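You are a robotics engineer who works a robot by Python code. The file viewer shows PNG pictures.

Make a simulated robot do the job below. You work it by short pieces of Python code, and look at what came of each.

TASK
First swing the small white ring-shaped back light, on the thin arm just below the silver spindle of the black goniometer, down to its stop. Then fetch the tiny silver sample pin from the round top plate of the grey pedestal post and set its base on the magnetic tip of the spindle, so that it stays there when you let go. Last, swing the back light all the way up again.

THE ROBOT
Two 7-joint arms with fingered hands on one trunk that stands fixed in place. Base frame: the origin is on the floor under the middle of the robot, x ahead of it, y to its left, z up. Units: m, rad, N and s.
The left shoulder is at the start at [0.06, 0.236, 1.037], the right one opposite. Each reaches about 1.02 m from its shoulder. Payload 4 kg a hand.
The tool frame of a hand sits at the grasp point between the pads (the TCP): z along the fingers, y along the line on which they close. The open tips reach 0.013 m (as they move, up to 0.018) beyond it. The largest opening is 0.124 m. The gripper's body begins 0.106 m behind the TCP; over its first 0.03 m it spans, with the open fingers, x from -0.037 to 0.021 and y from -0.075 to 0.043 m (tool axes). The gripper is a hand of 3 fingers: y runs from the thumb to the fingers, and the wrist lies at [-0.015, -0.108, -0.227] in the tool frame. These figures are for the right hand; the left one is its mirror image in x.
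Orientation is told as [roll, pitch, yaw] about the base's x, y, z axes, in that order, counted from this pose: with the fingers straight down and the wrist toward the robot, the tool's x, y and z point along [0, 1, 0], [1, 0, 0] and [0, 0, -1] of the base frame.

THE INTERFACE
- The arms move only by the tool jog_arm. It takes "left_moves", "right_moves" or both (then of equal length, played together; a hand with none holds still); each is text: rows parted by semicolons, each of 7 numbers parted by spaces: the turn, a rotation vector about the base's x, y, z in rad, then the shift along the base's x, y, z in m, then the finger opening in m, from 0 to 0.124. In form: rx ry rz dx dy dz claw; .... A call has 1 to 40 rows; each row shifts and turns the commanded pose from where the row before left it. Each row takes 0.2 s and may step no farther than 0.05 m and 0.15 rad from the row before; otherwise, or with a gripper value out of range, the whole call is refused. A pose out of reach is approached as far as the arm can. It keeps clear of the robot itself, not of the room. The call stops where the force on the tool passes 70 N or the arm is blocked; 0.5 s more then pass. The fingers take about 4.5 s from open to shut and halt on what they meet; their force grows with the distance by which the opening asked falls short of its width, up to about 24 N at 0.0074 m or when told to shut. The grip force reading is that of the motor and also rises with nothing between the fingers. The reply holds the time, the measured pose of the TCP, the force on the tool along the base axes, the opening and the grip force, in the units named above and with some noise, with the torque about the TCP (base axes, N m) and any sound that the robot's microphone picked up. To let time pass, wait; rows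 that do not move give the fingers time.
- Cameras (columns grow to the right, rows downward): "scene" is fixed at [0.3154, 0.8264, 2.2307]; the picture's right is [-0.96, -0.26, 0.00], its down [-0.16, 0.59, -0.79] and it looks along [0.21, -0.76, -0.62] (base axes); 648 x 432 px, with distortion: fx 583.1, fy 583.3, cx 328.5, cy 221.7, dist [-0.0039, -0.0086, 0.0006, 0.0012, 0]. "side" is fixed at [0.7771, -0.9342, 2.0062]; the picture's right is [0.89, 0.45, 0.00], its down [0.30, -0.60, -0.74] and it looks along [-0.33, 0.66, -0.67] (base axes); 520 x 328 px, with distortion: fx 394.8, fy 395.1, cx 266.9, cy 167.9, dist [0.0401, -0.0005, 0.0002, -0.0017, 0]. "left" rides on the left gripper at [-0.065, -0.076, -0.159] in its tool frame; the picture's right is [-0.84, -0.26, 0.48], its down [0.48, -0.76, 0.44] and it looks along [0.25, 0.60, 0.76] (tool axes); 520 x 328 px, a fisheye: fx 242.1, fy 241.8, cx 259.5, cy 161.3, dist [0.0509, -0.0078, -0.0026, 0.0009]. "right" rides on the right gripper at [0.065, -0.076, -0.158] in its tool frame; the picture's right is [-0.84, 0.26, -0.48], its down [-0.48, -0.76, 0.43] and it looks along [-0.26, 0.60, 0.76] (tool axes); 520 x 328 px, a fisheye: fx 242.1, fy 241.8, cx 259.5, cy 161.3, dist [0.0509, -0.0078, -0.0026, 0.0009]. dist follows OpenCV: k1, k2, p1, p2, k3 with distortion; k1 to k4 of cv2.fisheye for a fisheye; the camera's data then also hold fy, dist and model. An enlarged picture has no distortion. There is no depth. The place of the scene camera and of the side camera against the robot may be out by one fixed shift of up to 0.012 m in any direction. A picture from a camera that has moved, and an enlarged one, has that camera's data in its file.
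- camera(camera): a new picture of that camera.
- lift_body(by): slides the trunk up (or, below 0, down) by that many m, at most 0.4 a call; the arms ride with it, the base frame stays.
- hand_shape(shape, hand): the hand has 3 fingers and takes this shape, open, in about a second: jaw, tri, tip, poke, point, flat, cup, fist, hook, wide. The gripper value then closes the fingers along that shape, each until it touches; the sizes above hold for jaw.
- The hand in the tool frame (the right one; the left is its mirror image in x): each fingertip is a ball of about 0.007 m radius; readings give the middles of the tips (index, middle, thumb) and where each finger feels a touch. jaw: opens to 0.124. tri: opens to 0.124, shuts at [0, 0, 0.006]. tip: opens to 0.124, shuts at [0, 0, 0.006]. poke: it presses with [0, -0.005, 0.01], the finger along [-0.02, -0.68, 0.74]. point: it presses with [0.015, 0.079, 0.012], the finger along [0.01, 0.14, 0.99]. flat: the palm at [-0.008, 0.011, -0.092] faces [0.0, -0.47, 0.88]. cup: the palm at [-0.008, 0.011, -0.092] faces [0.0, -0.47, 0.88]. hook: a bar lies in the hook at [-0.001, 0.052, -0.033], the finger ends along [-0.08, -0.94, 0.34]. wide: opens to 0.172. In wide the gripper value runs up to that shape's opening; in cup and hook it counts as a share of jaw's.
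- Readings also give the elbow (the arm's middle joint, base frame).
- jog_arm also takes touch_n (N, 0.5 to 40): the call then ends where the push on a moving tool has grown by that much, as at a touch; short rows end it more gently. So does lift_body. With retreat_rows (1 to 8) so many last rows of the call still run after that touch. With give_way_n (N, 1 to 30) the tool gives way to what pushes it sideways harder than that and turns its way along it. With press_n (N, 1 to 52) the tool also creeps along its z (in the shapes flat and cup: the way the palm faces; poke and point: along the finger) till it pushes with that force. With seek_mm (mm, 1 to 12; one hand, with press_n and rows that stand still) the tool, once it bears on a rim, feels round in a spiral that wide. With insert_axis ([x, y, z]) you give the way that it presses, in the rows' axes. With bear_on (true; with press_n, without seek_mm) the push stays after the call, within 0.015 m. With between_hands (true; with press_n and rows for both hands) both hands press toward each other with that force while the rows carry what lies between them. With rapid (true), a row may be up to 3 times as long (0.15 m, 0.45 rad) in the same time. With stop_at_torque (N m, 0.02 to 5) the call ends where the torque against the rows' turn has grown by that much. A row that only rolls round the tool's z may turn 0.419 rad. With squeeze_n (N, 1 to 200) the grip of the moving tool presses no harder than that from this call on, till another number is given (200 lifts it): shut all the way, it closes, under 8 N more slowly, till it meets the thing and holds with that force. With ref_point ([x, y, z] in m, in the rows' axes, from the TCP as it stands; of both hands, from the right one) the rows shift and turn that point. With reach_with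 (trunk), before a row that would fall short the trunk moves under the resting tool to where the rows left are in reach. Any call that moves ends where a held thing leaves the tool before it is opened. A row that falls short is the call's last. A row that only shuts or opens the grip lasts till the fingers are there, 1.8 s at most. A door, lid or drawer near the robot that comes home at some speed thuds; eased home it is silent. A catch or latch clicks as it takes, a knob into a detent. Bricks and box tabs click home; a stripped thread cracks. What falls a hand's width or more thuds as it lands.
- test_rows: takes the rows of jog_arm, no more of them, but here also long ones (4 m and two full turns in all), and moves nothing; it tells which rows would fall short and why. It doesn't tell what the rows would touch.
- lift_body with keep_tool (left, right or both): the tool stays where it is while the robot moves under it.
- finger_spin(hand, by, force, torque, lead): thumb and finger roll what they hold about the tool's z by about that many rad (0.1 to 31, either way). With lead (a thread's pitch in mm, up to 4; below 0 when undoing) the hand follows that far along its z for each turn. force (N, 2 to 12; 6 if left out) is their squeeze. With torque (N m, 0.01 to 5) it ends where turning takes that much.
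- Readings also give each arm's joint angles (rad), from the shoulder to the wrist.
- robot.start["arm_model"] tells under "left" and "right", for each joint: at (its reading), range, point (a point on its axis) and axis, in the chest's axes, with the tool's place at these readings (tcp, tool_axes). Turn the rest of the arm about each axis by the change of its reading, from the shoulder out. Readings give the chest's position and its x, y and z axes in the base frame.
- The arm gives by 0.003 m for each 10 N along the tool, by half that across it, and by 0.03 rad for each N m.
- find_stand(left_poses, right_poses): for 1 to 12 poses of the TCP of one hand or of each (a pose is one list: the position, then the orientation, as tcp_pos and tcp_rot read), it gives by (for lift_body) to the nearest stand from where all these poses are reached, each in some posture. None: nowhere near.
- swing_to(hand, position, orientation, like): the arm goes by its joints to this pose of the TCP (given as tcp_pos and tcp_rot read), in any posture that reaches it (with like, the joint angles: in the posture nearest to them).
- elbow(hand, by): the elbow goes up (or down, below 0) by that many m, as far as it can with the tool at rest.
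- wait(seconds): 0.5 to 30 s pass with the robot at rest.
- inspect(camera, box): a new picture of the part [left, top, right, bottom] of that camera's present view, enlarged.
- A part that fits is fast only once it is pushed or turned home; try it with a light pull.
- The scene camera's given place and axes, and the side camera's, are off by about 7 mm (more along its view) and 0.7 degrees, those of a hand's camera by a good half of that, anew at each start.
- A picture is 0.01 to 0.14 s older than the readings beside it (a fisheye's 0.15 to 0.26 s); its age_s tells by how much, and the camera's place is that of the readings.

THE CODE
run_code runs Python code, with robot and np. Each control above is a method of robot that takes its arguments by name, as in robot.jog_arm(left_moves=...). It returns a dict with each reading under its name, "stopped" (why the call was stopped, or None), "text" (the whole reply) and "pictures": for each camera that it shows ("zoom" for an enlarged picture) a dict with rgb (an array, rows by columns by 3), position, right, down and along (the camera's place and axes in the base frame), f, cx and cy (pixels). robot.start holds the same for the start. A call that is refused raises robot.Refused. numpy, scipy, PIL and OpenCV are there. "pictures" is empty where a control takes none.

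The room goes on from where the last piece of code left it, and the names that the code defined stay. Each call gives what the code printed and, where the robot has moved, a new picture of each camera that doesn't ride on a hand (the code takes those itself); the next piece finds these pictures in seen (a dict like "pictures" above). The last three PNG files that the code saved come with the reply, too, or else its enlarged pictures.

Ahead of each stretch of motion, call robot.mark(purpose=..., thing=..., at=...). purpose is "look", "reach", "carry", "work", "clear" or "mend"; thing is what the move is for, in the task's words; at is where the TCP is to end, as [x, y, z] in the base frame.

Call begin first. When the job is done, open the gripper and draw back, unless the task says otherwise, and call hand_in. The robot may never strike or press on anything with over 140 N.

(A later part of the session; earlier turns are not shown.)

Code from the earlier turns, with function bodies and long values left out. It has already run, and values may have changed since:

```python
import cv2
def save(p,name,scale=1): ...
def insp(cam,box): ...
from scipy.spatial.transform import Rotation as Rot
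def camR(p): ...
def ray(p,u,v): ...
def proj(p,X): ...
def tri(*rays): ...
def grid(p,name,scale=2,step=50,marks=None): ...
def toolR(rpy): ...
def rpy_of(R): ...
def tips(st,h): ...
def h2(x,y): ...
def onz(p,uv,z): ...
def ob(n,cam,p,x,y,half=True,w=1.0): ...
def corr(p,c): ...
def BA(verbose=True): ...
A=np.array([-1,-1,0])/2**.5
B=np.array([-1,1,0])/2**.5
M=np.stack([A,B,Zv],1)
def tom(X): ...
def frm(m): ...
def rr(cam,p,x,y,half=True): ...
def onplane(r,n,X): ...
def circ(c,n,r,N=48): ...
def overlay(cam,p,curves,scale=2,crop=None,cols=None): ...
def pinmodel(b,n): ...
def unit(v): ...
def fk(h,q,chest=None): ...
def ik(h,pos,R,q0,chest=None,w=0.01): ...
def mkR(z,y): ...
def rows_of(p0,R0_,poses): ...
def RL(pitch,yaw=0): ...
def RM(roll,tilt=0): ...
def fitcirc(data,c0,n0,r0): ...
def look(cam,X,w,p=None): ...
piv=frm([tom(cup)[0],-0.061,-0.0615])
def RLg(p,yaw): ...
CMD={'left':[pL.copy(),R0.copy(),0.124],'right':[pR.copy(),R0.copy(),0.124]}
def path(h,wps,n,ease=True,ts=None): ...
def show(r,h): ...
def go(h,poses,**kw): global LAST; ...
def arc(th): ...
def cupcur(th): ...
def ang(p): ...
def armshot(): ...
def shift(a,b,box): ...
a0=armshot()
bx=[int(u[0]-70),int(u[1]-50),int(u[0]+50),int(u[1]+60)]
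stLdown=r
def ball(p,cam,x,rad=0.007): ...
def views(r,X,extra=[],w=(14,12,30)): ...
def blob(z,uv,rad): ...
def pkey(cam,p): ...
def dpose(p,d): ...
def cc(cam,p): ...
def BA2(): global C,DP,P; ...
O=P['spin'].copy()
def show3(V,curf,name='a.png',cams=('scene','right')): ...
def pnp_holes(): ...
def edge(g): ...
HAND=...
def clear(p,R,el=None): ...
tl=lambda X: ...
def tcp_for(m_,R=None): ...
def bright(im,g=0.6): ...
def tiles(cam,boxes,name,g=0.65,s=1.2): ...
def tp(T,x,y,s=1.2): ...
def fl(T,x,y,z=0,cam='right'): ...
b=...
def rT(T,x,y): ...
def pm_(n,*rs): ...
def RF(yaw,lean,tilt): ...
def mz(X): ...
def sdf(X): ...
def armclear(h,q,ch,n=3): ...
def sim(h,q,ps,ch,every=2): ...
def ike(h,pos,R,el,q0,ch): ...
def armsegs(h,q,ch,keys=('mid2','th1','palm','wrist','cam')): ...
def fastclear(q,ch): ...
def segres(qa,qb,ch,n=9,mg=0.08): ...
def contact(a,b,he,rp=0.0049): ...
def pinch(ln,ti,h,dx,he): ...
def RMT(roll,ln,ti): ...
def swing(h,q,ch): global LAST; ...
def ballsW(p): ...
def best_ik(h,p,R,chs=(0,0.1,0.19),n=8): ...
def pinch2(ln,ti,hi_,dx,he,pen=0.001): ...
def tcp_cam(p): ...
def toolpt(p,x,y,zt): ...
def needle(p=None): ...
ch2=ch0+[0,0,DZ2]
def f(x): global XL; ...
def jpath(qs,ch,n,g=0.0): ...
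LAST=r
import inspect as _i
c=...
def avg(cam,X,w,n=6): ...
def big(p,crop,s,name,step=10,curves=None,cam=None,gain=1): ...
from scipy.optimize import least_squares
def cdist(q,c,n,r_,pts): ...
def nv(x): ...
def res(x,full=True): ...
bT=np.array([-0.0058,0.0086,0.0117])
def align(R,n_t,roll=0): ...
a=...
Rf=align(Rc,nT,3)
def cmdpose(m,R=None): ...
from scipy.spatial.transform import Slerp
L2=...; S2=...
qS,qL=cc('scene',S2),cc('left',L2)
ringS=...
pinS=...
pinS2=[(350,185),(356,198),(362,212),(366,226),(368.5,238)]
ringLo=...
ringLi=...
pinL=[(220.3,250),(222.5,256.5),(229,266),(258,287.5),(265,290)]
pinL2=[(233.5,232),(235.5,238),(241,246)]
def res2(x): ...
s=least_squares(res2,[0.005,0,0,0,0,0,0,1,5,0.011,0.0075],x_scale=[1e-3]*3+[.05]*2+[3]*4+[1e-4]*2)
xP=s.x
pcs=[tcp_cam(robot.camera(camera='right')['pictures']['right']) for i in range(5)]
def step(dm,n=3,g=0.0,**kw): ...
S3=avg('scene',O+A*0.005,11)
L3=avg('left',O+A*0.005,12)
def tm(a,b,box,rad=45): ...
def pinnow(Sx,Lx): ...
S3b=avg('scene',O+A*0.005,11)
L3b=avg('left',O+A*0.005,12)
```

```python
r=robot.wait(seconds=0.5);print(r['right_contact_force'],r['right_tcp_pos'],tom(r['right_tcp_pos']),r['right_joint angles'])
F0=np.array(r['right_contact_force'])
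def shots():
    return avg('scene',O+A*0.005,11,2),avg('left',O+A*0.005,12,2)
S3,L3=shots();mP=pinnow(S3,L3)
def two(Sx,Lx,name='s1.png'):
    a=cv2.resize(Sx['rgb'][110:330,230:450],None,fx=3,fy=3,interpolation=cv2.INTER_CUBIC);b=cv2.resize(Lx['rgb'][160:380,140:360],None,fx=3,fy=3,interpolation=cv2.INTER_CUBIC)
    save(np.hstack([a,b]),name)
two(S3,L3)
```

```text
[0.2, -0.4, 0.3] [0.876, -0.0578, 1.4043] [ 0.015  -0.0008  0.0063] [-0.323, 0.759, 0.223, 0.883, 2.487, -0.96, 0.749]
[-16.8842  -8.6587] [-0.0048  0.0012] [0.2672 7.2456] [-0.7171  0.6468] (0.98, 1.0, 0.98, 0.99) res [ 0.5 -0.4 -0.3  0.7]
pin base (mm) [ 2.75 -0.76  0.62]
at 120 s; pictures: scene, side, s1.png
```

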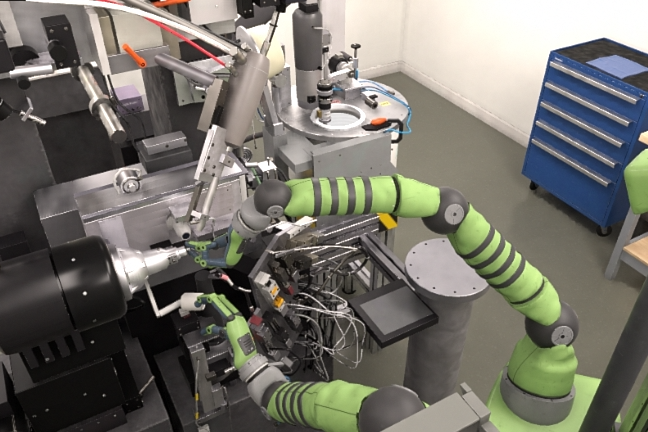

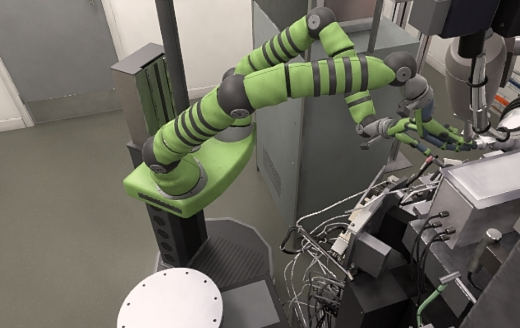

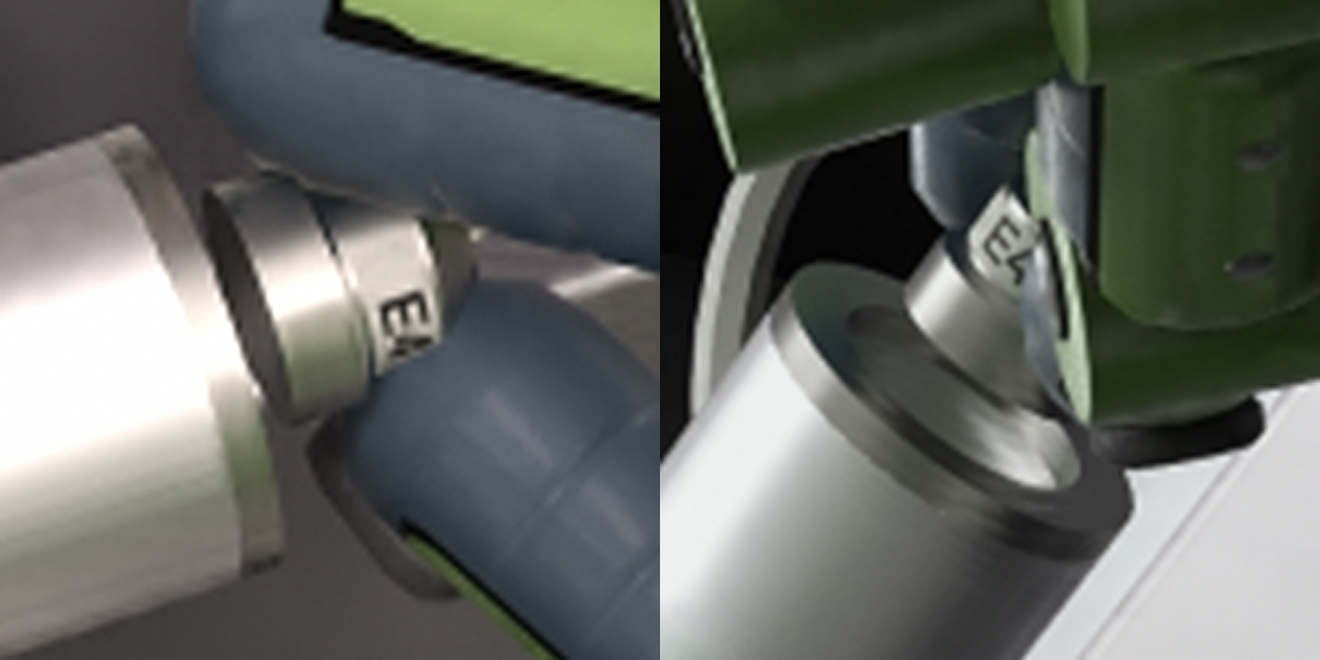

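```python
def step(dm,n=3,g=0.0,hold=3,**kw):
    p0,R0_=CMD['right'][0].copy(),CMD['right'][1].copy();d=np.array(dm)@M.T
    return go('right',[(p0+d*min(1,i/n),R0_,g) for i in range(1,n+1+hold)],**kw)
r=step([-0.0023,0.0006,-0.0005],3)
print(needle()[:2])
S4,L4=shots();mP=pinnow(S4,L4);two(S4,L4)
```

```text
t 121.7 stopped None
 pos [ 0.8765 -0.0557  1.4046] m [0.0131 0.0003 0.0066] rot [-0.922, 1.183, 2.157] cmd [ 0.8764 -0.0555  1.4057] [-0.9279  1.1836  2.1503]
  right_contact_force [0.2, -0.2, 0.6]
  right_mean force [-0.07, -0.01, 0.22]
  right_moment [-0.01, 0.0, -0.01]
  right_finger_gap 0.0085
  right_grip_force 3.0
  right_shape tip
  right_fingertips [[0.0009, 0.015, 0.0049], [-0.0101, -0.0079, -0.064], [-0.0002, -0.0054, 0.0067]]
  right_touch [[-0.0008, 0.0094, 0.0043], None, [-0.0012, 0.0023, 0.0051]]
  right_joint angles [-0.325, 0.766, 0.223, 0.874, 2.487, -0.963, 0.749]
  right_elbow [0.344, -0.2261, 1.4866]
  right joints allow a turn about the tool's z of [1.92, -6.283]
  trunk travel left (down, up) [-0.57, 0.02]
  chest position [0.0035, 0.0005, 1.2059]
(array([264.4767, 266.6001]), 33.7)
[-29.821   0.793] [0.005  0.0022] [-3.2178 21.4258] [-0.1954  0.1157] (0.98, 1.0, 0.97, 0.95) res [ 0.2 -0.2 -0.1  0.3]
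pin base (mm) [ 0.68 -0.82 -0.37]
at 122 s; pictures: scene, side, s1.png
```

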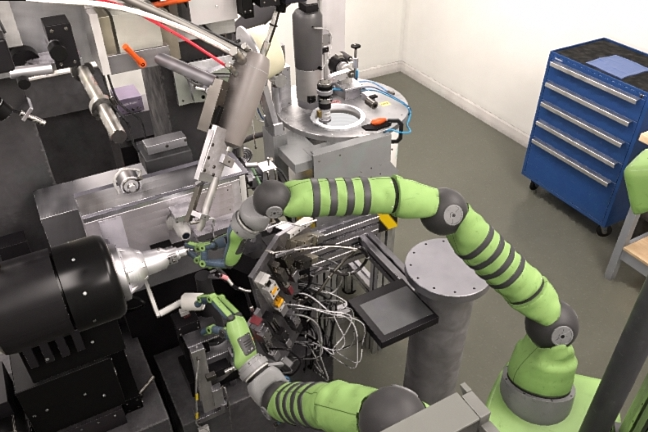

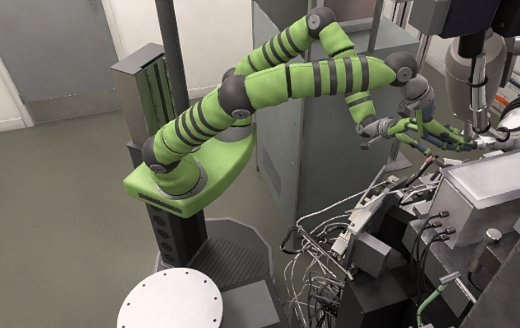

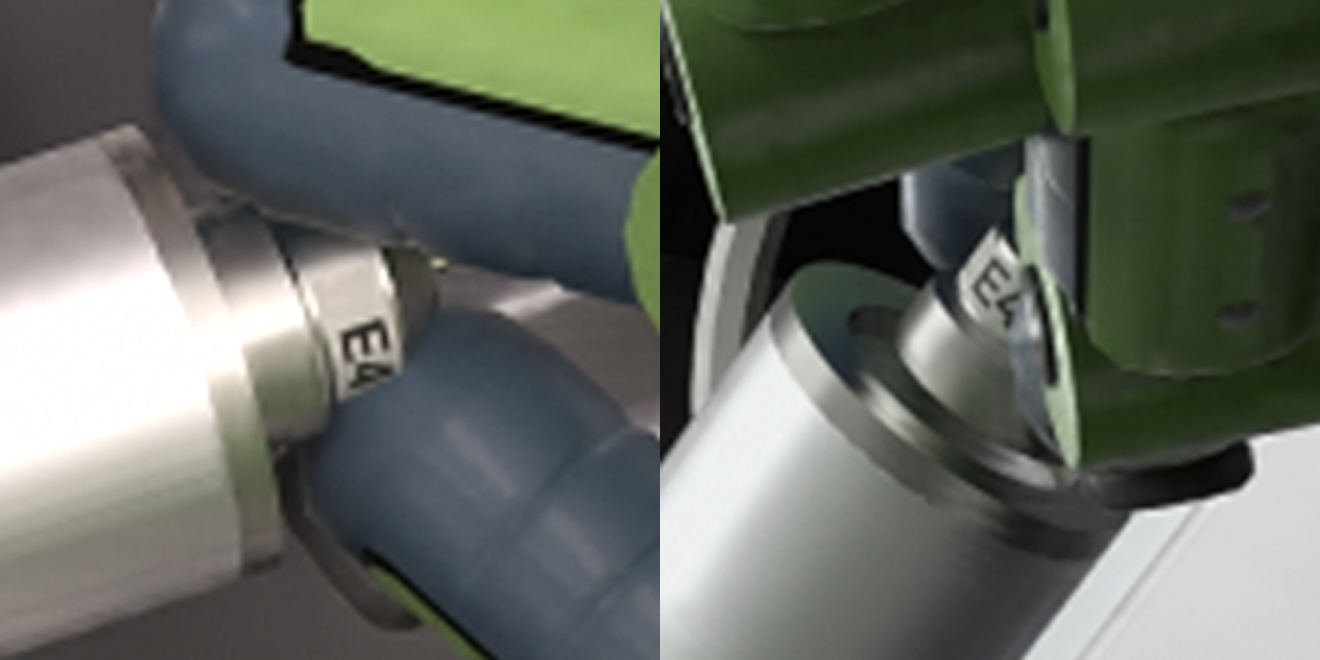

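```python
r=step([-0.0027,0.0008,0.0004],4,hold=4)
print(needle()[:2]);print(r['text'][-300:])
S5,L5=shots();mP=pinnow(S5,L5);two(S5,L5)
```

```text
t 123.4 stopped None
 pos [ 0.8771 -0.0533  1.4038] m [0.011  0.0016 0.0058] rot [-0.919, 1.182, 2.159] cmd [ 0.8777 -0.053   1.4061] [-0.9279  1.1836  2.1503]
  right_contact_force [-1.5, -2.7, -0.3]
  right_mean force [-1.15, -2.2, 0.05]
  right_moment [-0.04, 0.0, 0.03]
  right_finger_gap 0.0084
  right_grip_force 2.0
  right_shape tip
  right_fingertips [[0.0014, 0.0148, 0.004], [-0.0101, -0.0079, -0.064], [0.0001, -0.0033, 0.007]]
  right_touch [[-0.0006, 0.0108, 0.0083], None, [-0.0007, 0.0023, 0.006]]
  right_joint angles [-0.328, 0.773, 0.223, 0.866, 2.484, -0.967, 0.749]
  right_elbow [0.3432, -0.2245, 1.4849]
  right joints allow a turn about the tool's z of [1.92, -6.283]
  trunk travel left (down, up) [-0.57, 0.02]
  chest position [0.0033, 0.0001, 1.2059]
(array([266.8919, 273.6621]), 32.4)
.223, 0.866, 2.484, -0.967, 0.749]
right_elbow: [0.3432, -0.2245, 1.4849]
right joints allow a turn about the tool's z of: [1.92, -6.283]
trunk travel left (down, up): [-0.57, 0.02]
chest position: [0.0033, 0.0001, 1.2059]
chest axes: [[1.0, -0.0001, -0.0026], [0.0001, 1.0, 0.0], [0.0026, 0.0, 1.0]]
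[-46.8543  11.5255] [-0.0063 -0.018 ] [-15.6827  37.4168] [-1.5364  1.4742] (0.96, 1.0, 0.92, 0.94) res [ 0.3 -0.3 -0.2  0.4]
pin base (mm) [-2.07 -0.19 -0.76]
at 123 s; pictures: scene, side, s1.png
```

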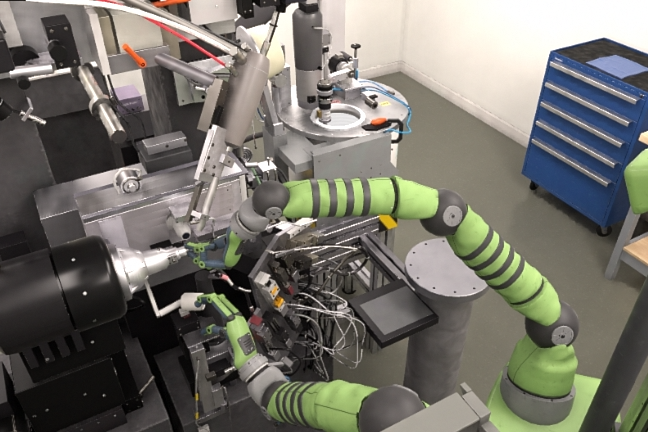

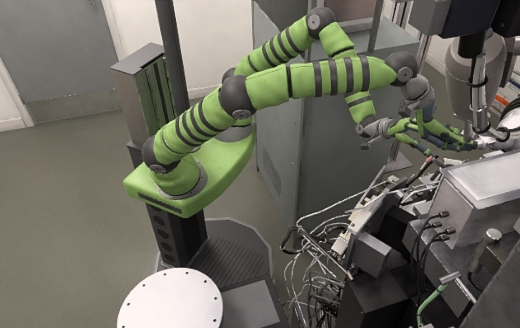

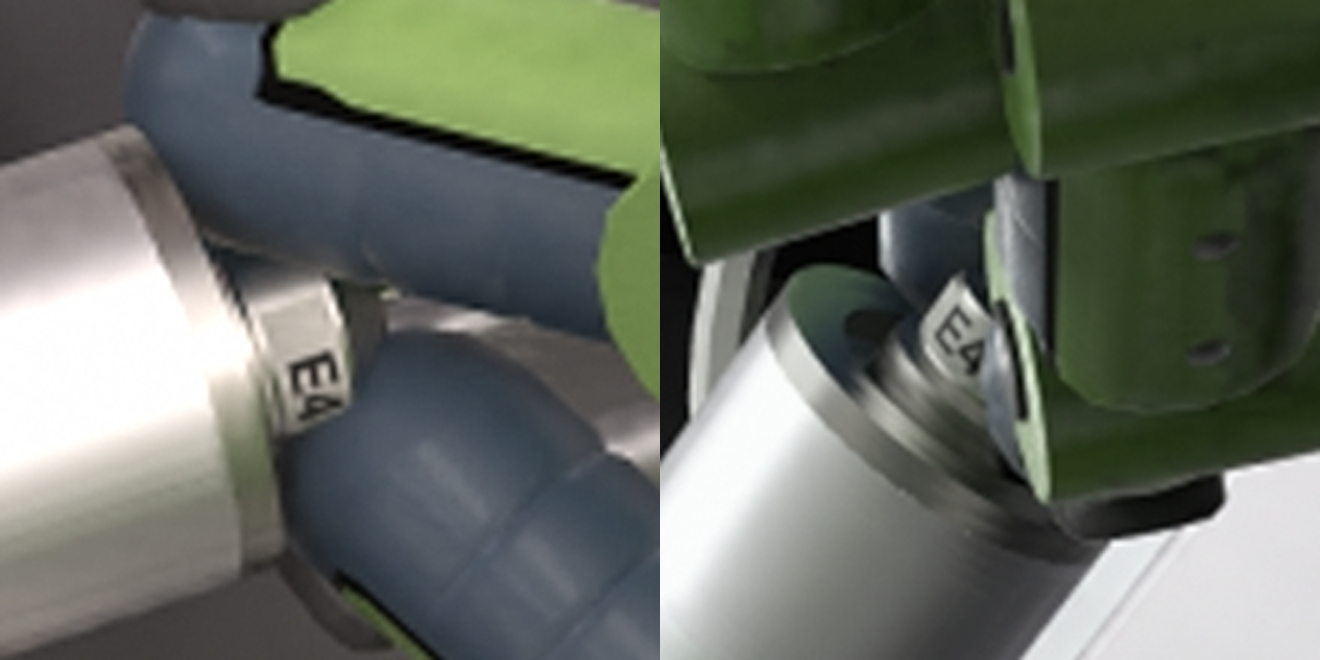

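```python
print([l for l in r['text'].split('\n') if 'sound' in l or 'click' in l])
robot.mark(purpose='clear',thing='sample pin',at=[0.56,-0.12,1.42])
p0,R0_=CMD['right'][0].copy(),CMD['right'][1].copy()
r=go('right',[(p0,R0_,g) for g in (0.013,0.017,0.021,0.021,0.021)])
S6,L6=shots();mP=pinnow(S6,L6);two(S6,L6);save(S6,'d1.png',2);save(L6,'l1.png',2)
```

```text
[]
t 125.6 stopped None
 pos [ 0.877  -0.0538  1.4036] m [0.0114 0.0013 0.0056] rot [-0.921, 1.183, 2.157] cmd [ 0.8777 -0.053   1.4061] [-0.9279  1.1836  2.1503]
  right_contact_force [-0.5, 0.2, -0.1]
  right_mean force [-0.64, -0.95, -0.18]
  right_moment [0.02, 0.03, -0.05]
  right_finger_gap 0.0184
  right_grip_force 0.1
  right_shape tip
  right_fingertips [[-0.0001, 0.0178, 0.0044], [-0.0083, -0.0088, -0.0593], [0.001, -0.0155, 0.0075]]
  right_touch [[-0.0043, 0.0165, 0.0092], None, None]
  right_joint angles [-0.328, 0.773, 0.223, 0.866, 2.484, -0.965, 0.75]
  right_elbow [0.348, -0.223, 1.4861]
  right joints allow a turn about the tool's z of [1.92, -6.283]
  trunk travel left (down, up) [-0.57, 0.02]
  chest position [0.0035, 0.0005, 1.2059]
[-46.958   10.7596] [-0.0259 -0.0486] [-15.4874  36.9786] [-2.8215  4.0274] (0.98, 1.0, 0.83, 0.9) res [ 1.4 -1.2 -0.8  1.9]
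pin base (mm) [-1.86 -0.32 -0.63]
at 126 s; pictures: scene, side, s1.png, d1.png, l1.png
```

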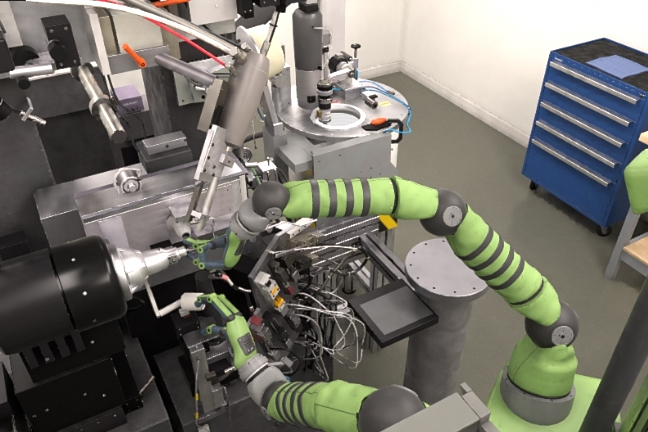

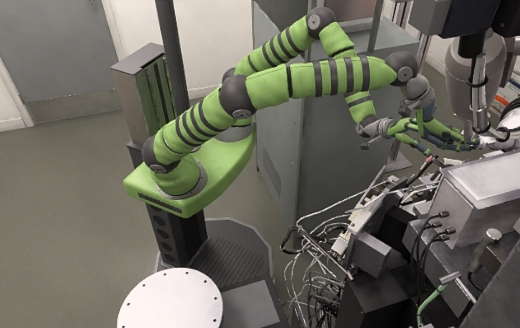

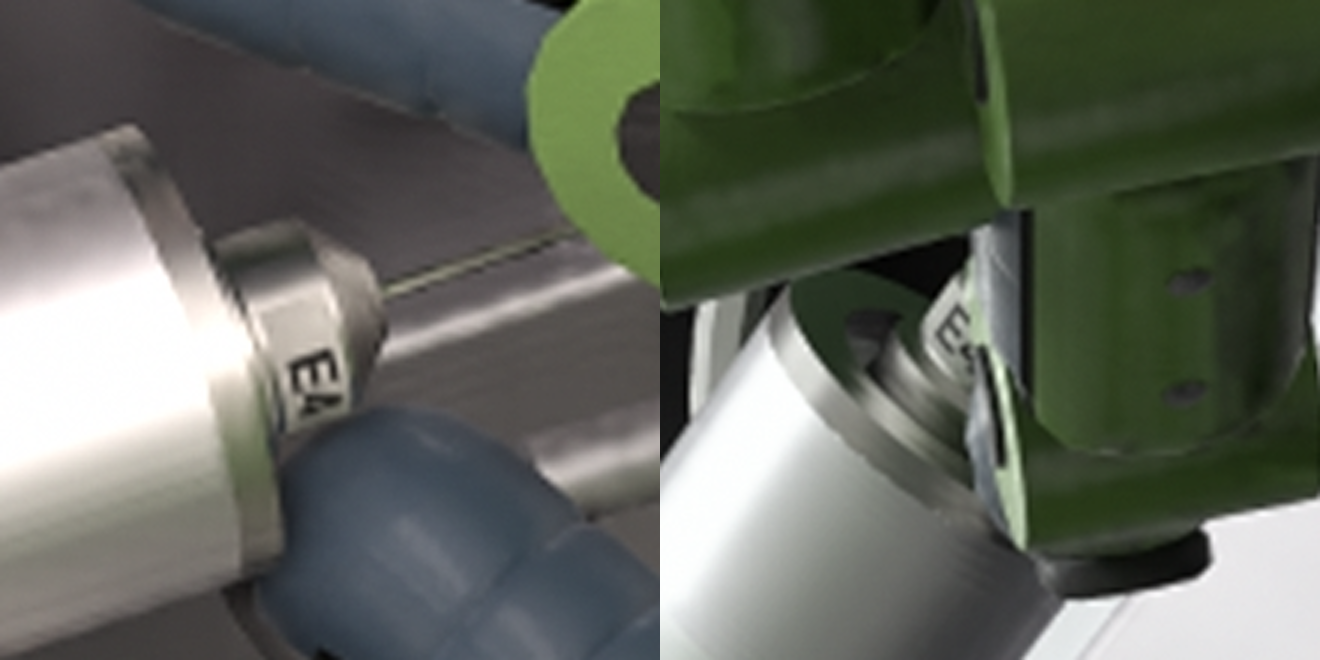

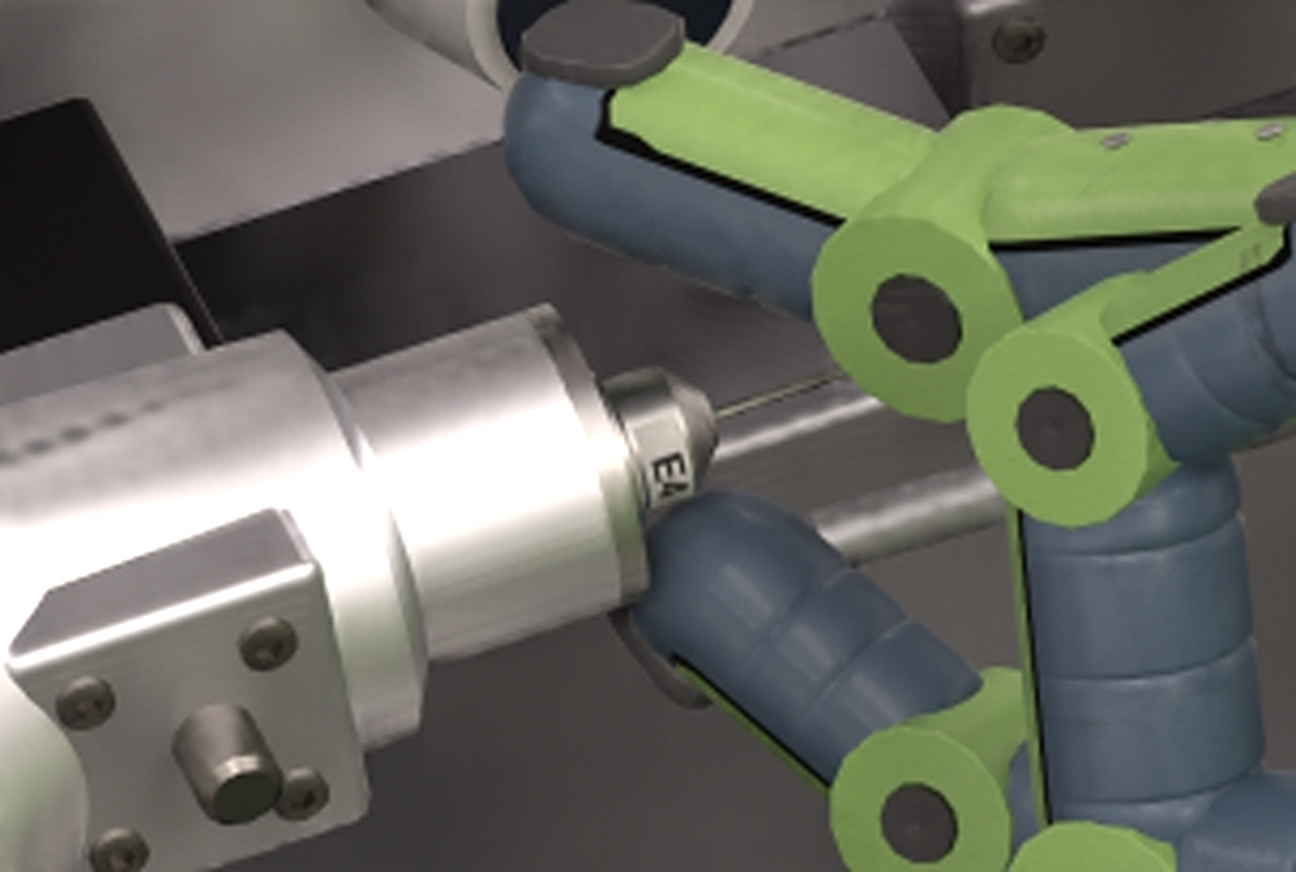

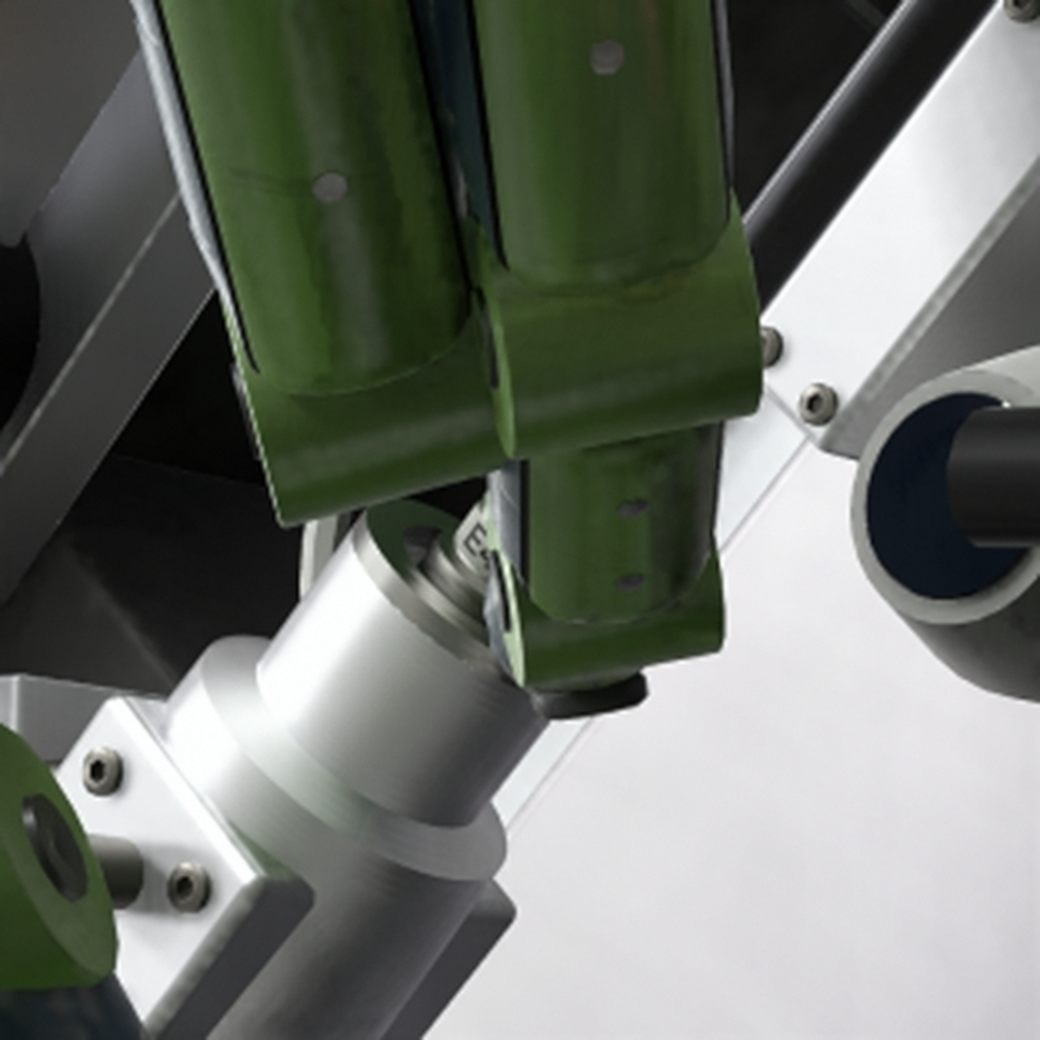

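```python
HAND0=dict(HAND)
def sh(k,d0,d1): a,b,r_=HAND0[k];HAND[k]=(list(np.array(a)+[0,d0,0]),list(np.array(b)+[0,d1,0]),r_)
sh('th1',-0.007,-0.006);sh('th2',-0.006,-0.003);sh('th3',-0.003,0);sh('idx1',0.01,0.008);sh('idx2',0.008,0.005);sh('idx3',0.005,0)
p0,R0_=CMD['right'][0].copy(),CMD['right'][1].copy()
ptrue=frm([-0.002,-0.0002,-0.0005])-Rf@bT
Rend=Rot.from_rotvec([0,0,0.25]).as_matrix()@R0_
ctrl=np.array([[0,0,0],[0.012,0.05,0.003],[0.03,0.11,0.05],[0.16,0.17,0.07],[0.32,0.18,0.05]])@M.T
from math import comb
def bez(c,s_): n=len(c)-1;return sum(comb(n,i)*s_**i*(1-s_)**(n-i)*c[i] for i in range(n+1))
N=22;sl=Slerp([0,1],Rot.from_matrix([R0_,Rend]));psB=[]
for i in range(1,N+1):
    s_=0.5-0.5*np.cos(np.pi*i/N);u=np.clip((s_-0.35)/0.65,0,1)
    d=bez(ctrl,s_);psB.append((p0+d,sl(u*u).as_matrix(),0.021+0.02*u))
    if i<13: print(i,np.round(d@M*1000,1),np.round(d@Rf*1000,1),clear(ptrue+d,psB[-1][1])[:3])
print(clear(ptrue,Rf))
sim('right',r['right_joint angles'],psB,ch2,2)
print(robot.test_rows(right_moves=rows_of(p0,R0_,psB))['text'])
```

```text
1 [0.2 1.  0.1] [-0.5  0.3 -0.9] [(0.0134, 'idx3', 'btip'), (0.0135, 'th2', 'nozzle'), (0.0139, 'idx2', 'btip')]
2 [1.  4.1 0.3] [-1.8  1.1 -3.6] [(0.0136, 'idx3', 'btip'), (0.0141, 'idx2', 'btip'), (0.0152, 'th2', 'nozzle')]
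3 [2.3 9.2 1.1] [-4.2  2.3 -8.2] [(0.0148, 'idx3', 'btip'), (0.0153, 'idx2', 'btip'), (0.0182, 'th1', 'nozzle')]
4 [ 4.2 16.2  2.5] [ -7.4   3.4 -14.9] [(0.0181, 'idx3', 'btip'), (0.0184, 'idx2', 'btip'), (0.02, 'th1', 'nozzle')]
5 [ 7.1 25.2  4.9] [-11.4   4.3 -23.7] [(0.0225, 'th1', 'nozzle'), (0.0233, 'idx2', 'btip'), (0.0244, 'idx3', 'btip')]
6 [11.4 36.1  8.5] [-15.9   4.6 -35. ] [(0.0277, 'th1', 'nozzle'), (0.0299, 'idx2', 'btip'), (0.0327, 'idx1', 'btip')]
7 [17.5 48.5 13.4] [-20.3   4.3 -49.1] [(0.036, 'th1', 'nozzle'), (0.0381, 'idx2', 'btip'), (0.0401, 'idx1', 'btip')]
8 [26.3 62.3 19.4] [-24.    3.2 -66.1] [(0.0476, 'th1', 'nozzle'), (0.0496, 'idx2', 'btip'), (0.0509, 'idx1', 'btip')]
9 [38.4 77.  26.2] [-26.    1.5 -86.1] [(0.062, 'th1', 'clamp'), (0.0625, 'th1', 'nozzle'), (0.0629, 'idx1', 'btip')]
10 [54.3 92.3 33.3] [ -25.6   -0.5 -109.2] [(0.0746, 'th1', 'clamp'), (0.0779, 'idx1', 'btip'), (0.0806, 'th1', 'nozzle')]
11 [ 74.2 107.5  40.1] [ -22.    -2.7 -134.9] [(0.0902, 'th1', 'clamp'), (0.0966, 'idx1', 'btip'), (0.1006, 'th1', 'nozzle')]
12 [ 98.2 122.1  46.2] [ -15.    -4.7 -162.6] [(0.1097, 'th1', 'clamp'), (0.1186, 'idx1', 'btip'), (0.1221, 'th1', 'nozzle')]
[(0.0129, 'th2', 'nozzle'), (0.0136, 'idx3', 'btip'), (0.0141, 'idx2', 'btip'), (0.0158, 'th1', 'nozzle')]
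1 [ 0.874 -0.051  1.406] [-0.33  0.78  0.22  0.87  2.48 -0.97  0.76] 0.0 [ 0.35 -0.22  1.49] [(0.011, 'idx3', 'gonio'), (0.012, 'idx2', 'gonio')]
3 [ 0.863 -0.045  1.409] [-0.35  0.75  0.22  0.92  2.48 -0.95  0.79] 0.0 [ 0.34 -0.22  1.49] [(0.014, 'idx2', 'gonio'), (0.014, 'idx3', 'gonio')]
5 [ 0.844 -0.036  1.415] [-0.37  0.7   0.21  0.99  2.46 -0.94  0.83] 0.0 [ 0.32 -0.23  1.51] [(0.023, 'idx2', 'gonio'), (0.025, 'idx3', 'gonio')]
7 [ 0.815 -0.028  1.426] [-0.4   0.63  0.2   1.09  2.45 -0.93  0.89] 0.0 [ 0.3  -0.23  1.53] [(0.041, 'idx2', 'gonio'), (0.043, 'idx1', 'gonio')]
9 [ 0.774 -0.026  1.439] [-0.43  0.53  0.2   1.23  2.44 -0.92  0.95] 0.0 [ 0.27 -0.25  1.55] [(0.069, 'idx1', 'gonio'), (0.07, 'idx2', 'gonio')]
11 [ 0.722 -0.036  1.452] [-0.43  0.39  0.21  1.4   2.45 -0.9   0.97] 0.0 [ 0.23 -0.28  1.57] [(0.097, 'idx1', 'gonio'), (0.097, 'idx1', 'wall')]
13 [ 0.664 -0.059  1.461] [-0.41  0.22  0.23  1.59  2.5  -0.87  0.93] 0.0 [ 0.17 -0.31  1.58] [(0.12, 'idx1', 'wall'), (0.125, 'idx2', 'wall')]
15 [ 0.608 -0.089  1.463] [-0.37  0.05  0.23  1.75  2.61 -0.84  0.81] 0.0 [ 0.11 -0.34  1.59] [(0.135, 'idx1', 'wall'), (0.14, 'idx2', 'wall')]
17 [ 0.563 -0.121  1.461] [-0.37 -0.1   0.19  1.88  2.74 -0.82  0.65] 0.0 [ 0.06 -0.37  1.58] [(0.142, 'idx1', 'wall'), (0.147, 'idx2', 'wall')]
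19 [ 0.534 -0.144  1.458] [-0.38 -0.2   0.14  1.95  2.82 -0.83  0.52] 0.0 [ 0.02 -0.38  1.58] [(0.143, 'idx1', 'wall'), (0.148, 'idx2', 'wall')]
21 [ 0.524 -0.152  1.456] [-0.38 -0.24  0.11  1.97  2.85 -0.83  0.48] 0.0 [ 0.01 -0.39  1.57] [(0.143, 'idx1', 'wall'), (0.148, 'idx2', 'wall')]
every row is in reach
right fingertips at the last pose, as now bent (base frame): [[0.524, -0.146, 1.437], [0.469, -0.159, 1.479], [0.536, -0.155, 1.468]]
at 126 s; pictures: scene, side
```

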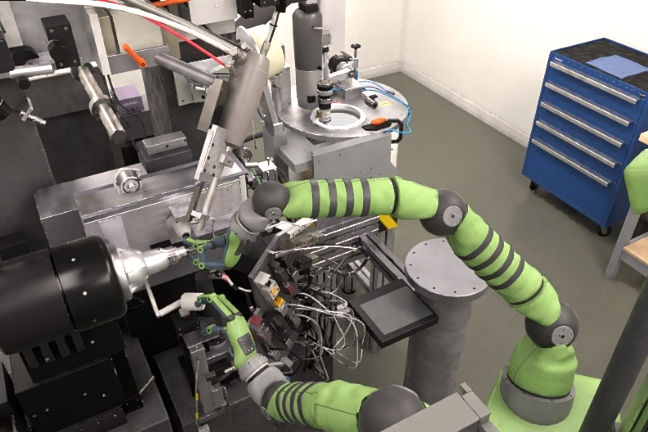

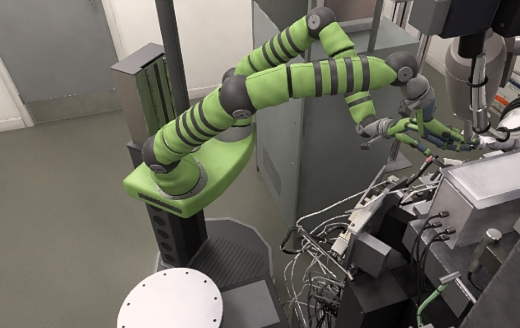

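```python
ctrl=np.array([[0,0,0],[0.014,0.05,0.003],[0.03,0.11,0.05],[0.14,0.16,0.07],[0.27,0.18,0.06]])@M.T
N=22;psB=[]
for i in range(1,N+1):
    s_=0.5-0.5*np.cos(np.pi*i/N)
    psB.append((p0+bez(ctrl,s_),R0_,0.021))
qe=sim('right',LAST['right_joint angles'],psB,ch2,4)
if qe[4]<2.75:
    robot.mark(purpose='clear',thing='sample pin',at=[float(v) for v in psB[-1][0]])
    r=go('right',psB)
    S7,L7=shots();mP=pinnow(S7,L7);save(S7,'d1.png',2);save(L7,'l1.png',2)
    save(avg('right',O,12,2),'s1.png',2)
```

```text
3 [ 0.863 -0.045  1.409] [-0.35  0.75  0.22  0.92  2.48 -0.95  0.79] 0.0 [ 0.34 -0.22  1.49] [(0.014, 'idx2', 'gonio'), (0.014, 'idx3', 'gonio')]
7 [ 0.816 -0.027  1.426] [-0.4   0.64  0.2   1.08  2.45 -0.93  0.89] 0.0 [ 0.3  -0.23  1.52] [(0.041, 'idx2', 'gonio'), (0.043, 'idx1', 'gonio')]
11 [ 0.732 -0.03   1.453] [-0.45  0.43  0.2   1.35  2.43 -0.93  1.  ] 0.0 [ 0.24 -0.27  1.56] [(0.095, 'idx1', 'gonio'), (0.097, 'idx1', 'wall')]
15 [ 0.633 -0.07   1.468] [-0.47  0.16  0.21  1.65  2.45 -0.92  1.06] 0.0 [ 0.15 -0.32  1.59] [(0.135, 'idx1', 'wall'), (0.141, 'idx2', 'wall')]
19 [ 0.568 -0.11   1.467] [-0.46 -0.03  0.21  1.84  2.5  -0.91  1.04] 0.0 [ 0.08 -0.36  1.59] [(0.147, 'idx1', 'wall'), (0.154, 'idx2', 'wall')]
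21 [ 0.56  -0.117  1.466] [-0.46 -0.06  0.21  1.86  2.51 -0.91  1.04] 0.0 [ 0.07 -0.36  1.59] [(0.148, 'idx1', 'wall'), (0.155, 'idx2', 'wall')]
t 130.5 stopped None
 pos [ 0.559  -0.1173  1.4656] m [0.2812 0.1813 0.0676] rot [-0.925, 1.183, 2.156] cmd [ 0.5595 -0.1167  1.4661] [-0.9279  1.1836  2.1503]
  right_contact_force [-0.2, -0.5, -0.1]
  right_moment [-0.01, -0.01, -0.02]
  right_finger_gap 0.0163
  right_grip_force 0.1
  right_shape tip
  right_fingertips [[-0.0001, 0.0178, 0.0044], [-0.0085, -0.0086, -0.056], [0.0024, -0.0143, 0.0084]]
  right_joint angles [-0.456, -0.066, 0.208, 1.862, 2.508, -0.908, 1.033]
  right_elbow [0.0688, -0.3624, 1.5871]
  right joints allow a turn about the tool's z of [1.745, -6.283]
  trunk travel left (down, up) [-0.57, 0.02]
  chest position [0.0027, -0.0004, 1.2074]
[-46.9806  10.7857] [-0.0618 -0.1372] [-14.3631  36.2083] [-0.2819  0.8325] (0.97, 0.99, 0.8, 0.91) res [ 0.4 -0.3 -0.2  0.5]
pin base (mm) [-2.04 -0.23 -0.68]
at 130 s; pictures: scene, side, d1.png, l1.png, s1.png
```

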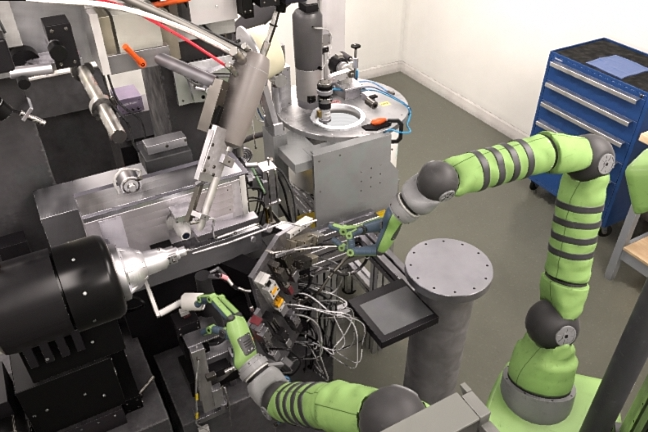

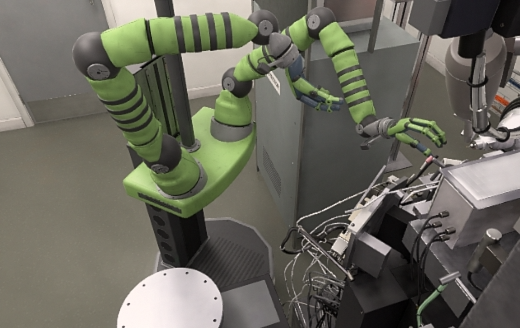

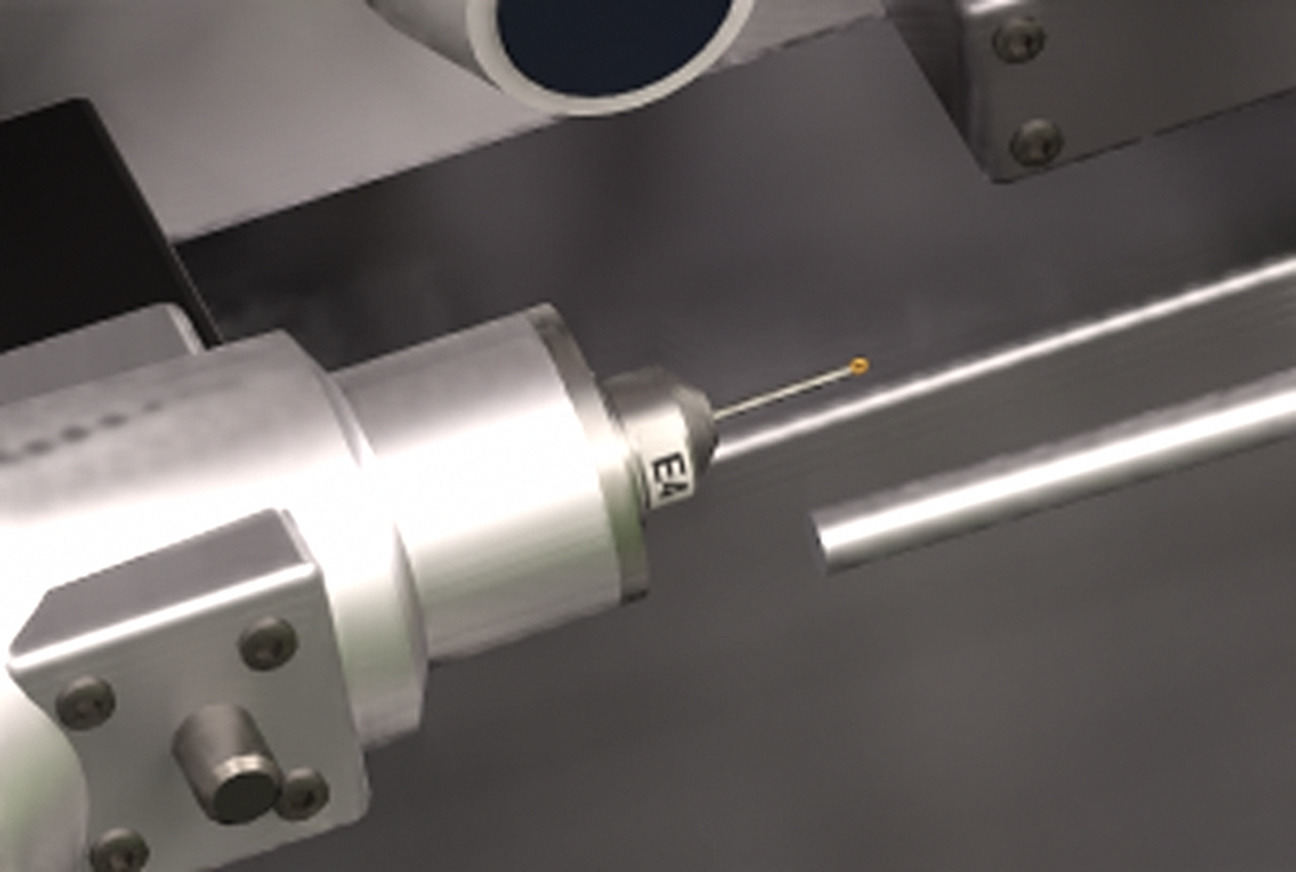

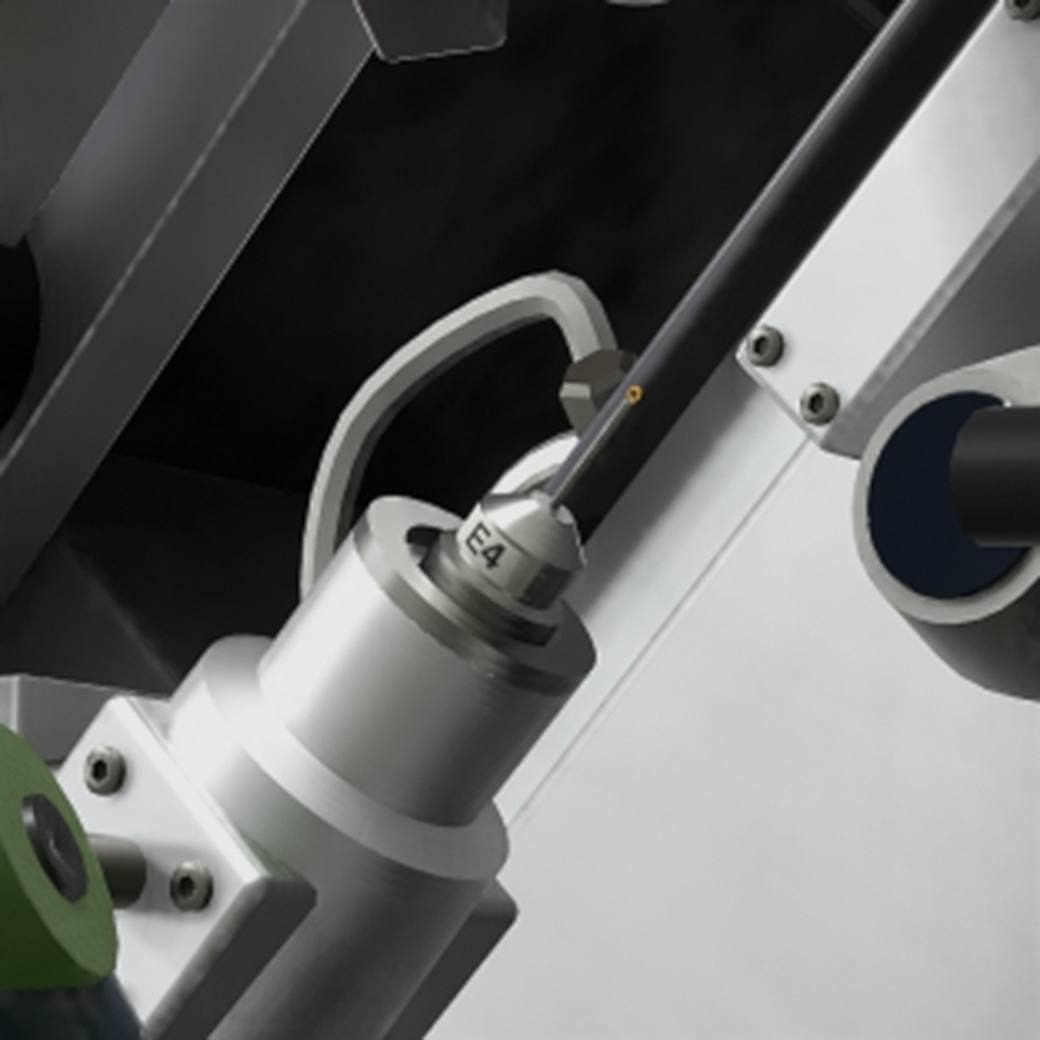

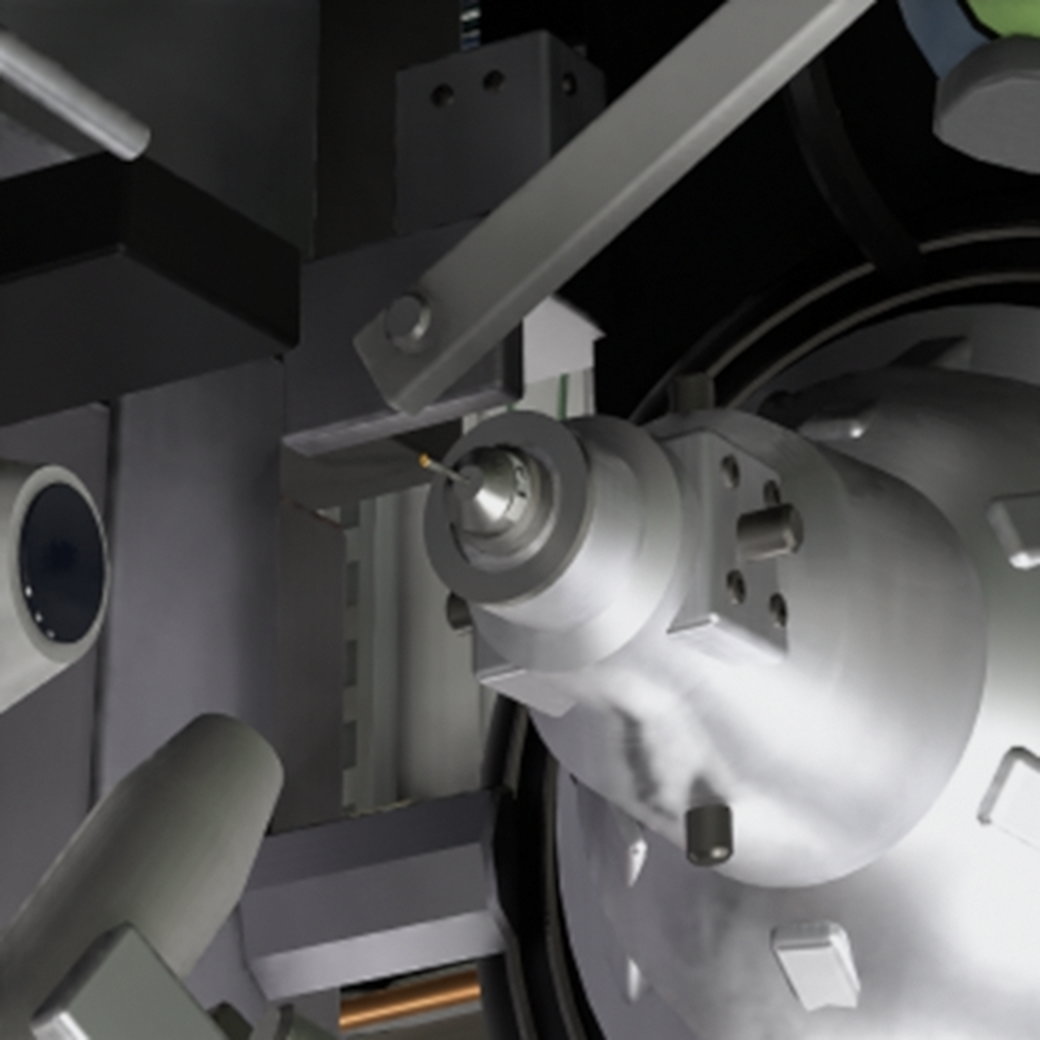

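```python
HAND.update(HAND0)
print(shift(a0['rgb'],armshot()['rgb'],bx))
for th in (30,29.5,20,10,0): p,R,g=arc(th);print(th,p,tom(p),rpy_of(R))
print('piv',tom(piv),'cmd',CMD['left'][0],tom(CMD['left'][0]),rpy_of(CMD['left'][1]))
print({k:v for k,v in LAST.items() if k.startswith('left')})
print({k:v for k,v in stLdown.items() if k.startswith('left')})
print([np.round(tom(np.mean(c,0)),4) for c in cupcur(30)],[np.round(tom(np.mean(c,0)),4) for c in cupcur(0)])
Xc=np.mean(cupcur(30)[0],0)
a=look('scene',Xc,40);b=look('left',Xc,50);c=look('right',Xc+B*0.02,25)
save(overlay('scene',a,cupcur(30)),'s1.png');save(overlay('left',b,cupcur(30)),'l1.png');save(overlay('right',c,cupcur(30)),'d1.png')
```

```text
(0, -1, 0.999)
30 [ 0.8575 -0.0038  1.2855] [-0.0102  0.0505 -0.1125] [ 0.8445 -1.2831 -1.2058]
29.5 [ 0.8572 -0.0034  1.2864] [-0.0102  0.0509 -0.1115] [ 0.8323 -1.2751 -1.1941]
20 [0.8523 0.0015 1.3055] [-0.0102  0.0578 -0.0925] [ 0.6817 -1.1183 -1.0535]
10 [0.8497 0.0041 1.3265] [-0.0102  0.0616 -0.0714] [ 0.6027 -0.9484 -0.9854]
0 [0.8496 0.0042 1.3479] [-0.0102  0.0617 -0.0501] [ 0.5543 -0.7767 -0.9485]
piv [-0.0119 -0.0604 -0.0604] cmd [0.8156 0.0371 1.2894] [-0.0094  0.109  -0.1086] [ 0.881 -1.301 -1.243]
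{'left_tcp_pos': [0.8148, 0.0385, 1.2892], 'left_tcp_rot': [0.879, -1.301, -1.245], 'left_contact_force': [0.4, -0.2, -0.2], 'left_moment': [0.0, -0.02, -0.01], 'left_finger_gap': 0.0596, 'left_grip_force': 0.1, 'left_shape': 'jaw', 'left_fingertips': [[-0.0081, 0.0377, 0.0049], [0.0089, 0.0362, 0.0045], [-0.0002, -0.0389, 0.0079]], 'left_joint angles': [-0.082, 0.733, 0.094, 1.78, -0.476, -1.258, -0.328], 'left_elbow': [0.3537, 0.3018, 1.4738]}
{'left_tcp_pos': [0.8562, -0.0011, 1.2853], 'left_tcp_rot': [0.896, -1.302, -1.258], 'left_contact_force': [-2.4, 4.9, 3.0], 'left_mean force': [-1.96, 4.39, 2.35], 'left_moment': [-0.03, -0.12, -0.04], 'left_finger_gap': 0.0444, 'left_grip_force': 10.1, 'left_shape': 'jaw', 'left_fingertips': [[-0.0075, 0.0247, 0.0055], [0.009, 0.0235, 0.0055], [-0.0002, -0.0337, 0.009]], 'left_touch': [[-0.0066, 0.0205, 0.0032], [0.0066, 0.0203, 0.0079], [-0.0054, -0.0151, -0.0153]], 'left_joint angles': [-0.204, 0.651, 0.14, 1.475, -0.401, -0.86, -0.288], 'left_elbow': [0.3235, 0.2784, 1.3329], "left joints allow a turn about the tool's z of": [5.76, -6.283]}
Traceback (most recent call last):
  File "code97", line 7, in <module>
    print([np.round(tom(np.mean(c,0)),4) for c in cupcur(30)],[np.round(tom(np.mean(c,0)),4) for c in cupcur(0)])
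                                                  ~~~~~~^^^^
  File "code17", line 7, in cupcur
    return [(c-piv)@Rr.T+piv for c in [circ(L0,ax,0.0145),circ(L0-ax*0.038,ax,0.02),circ(P['rodbase'],A,0.006)]]
                                       ~~~~^^^^^^^^^^^^^^
  File "code11", line 5, in circ
    return np.array([c+r*(u*np.cos(t)+v*np.sin(t)) for t in np.linspace(0,2*np.pi,N)])
                     ~^~~~~~~~~~~~~~~~~~~~~~~~~~~~
TypeError: unsupported operand type(s) for +: 'dict' and 'float'
at 130 s; pictures: 513_zoom.png
```

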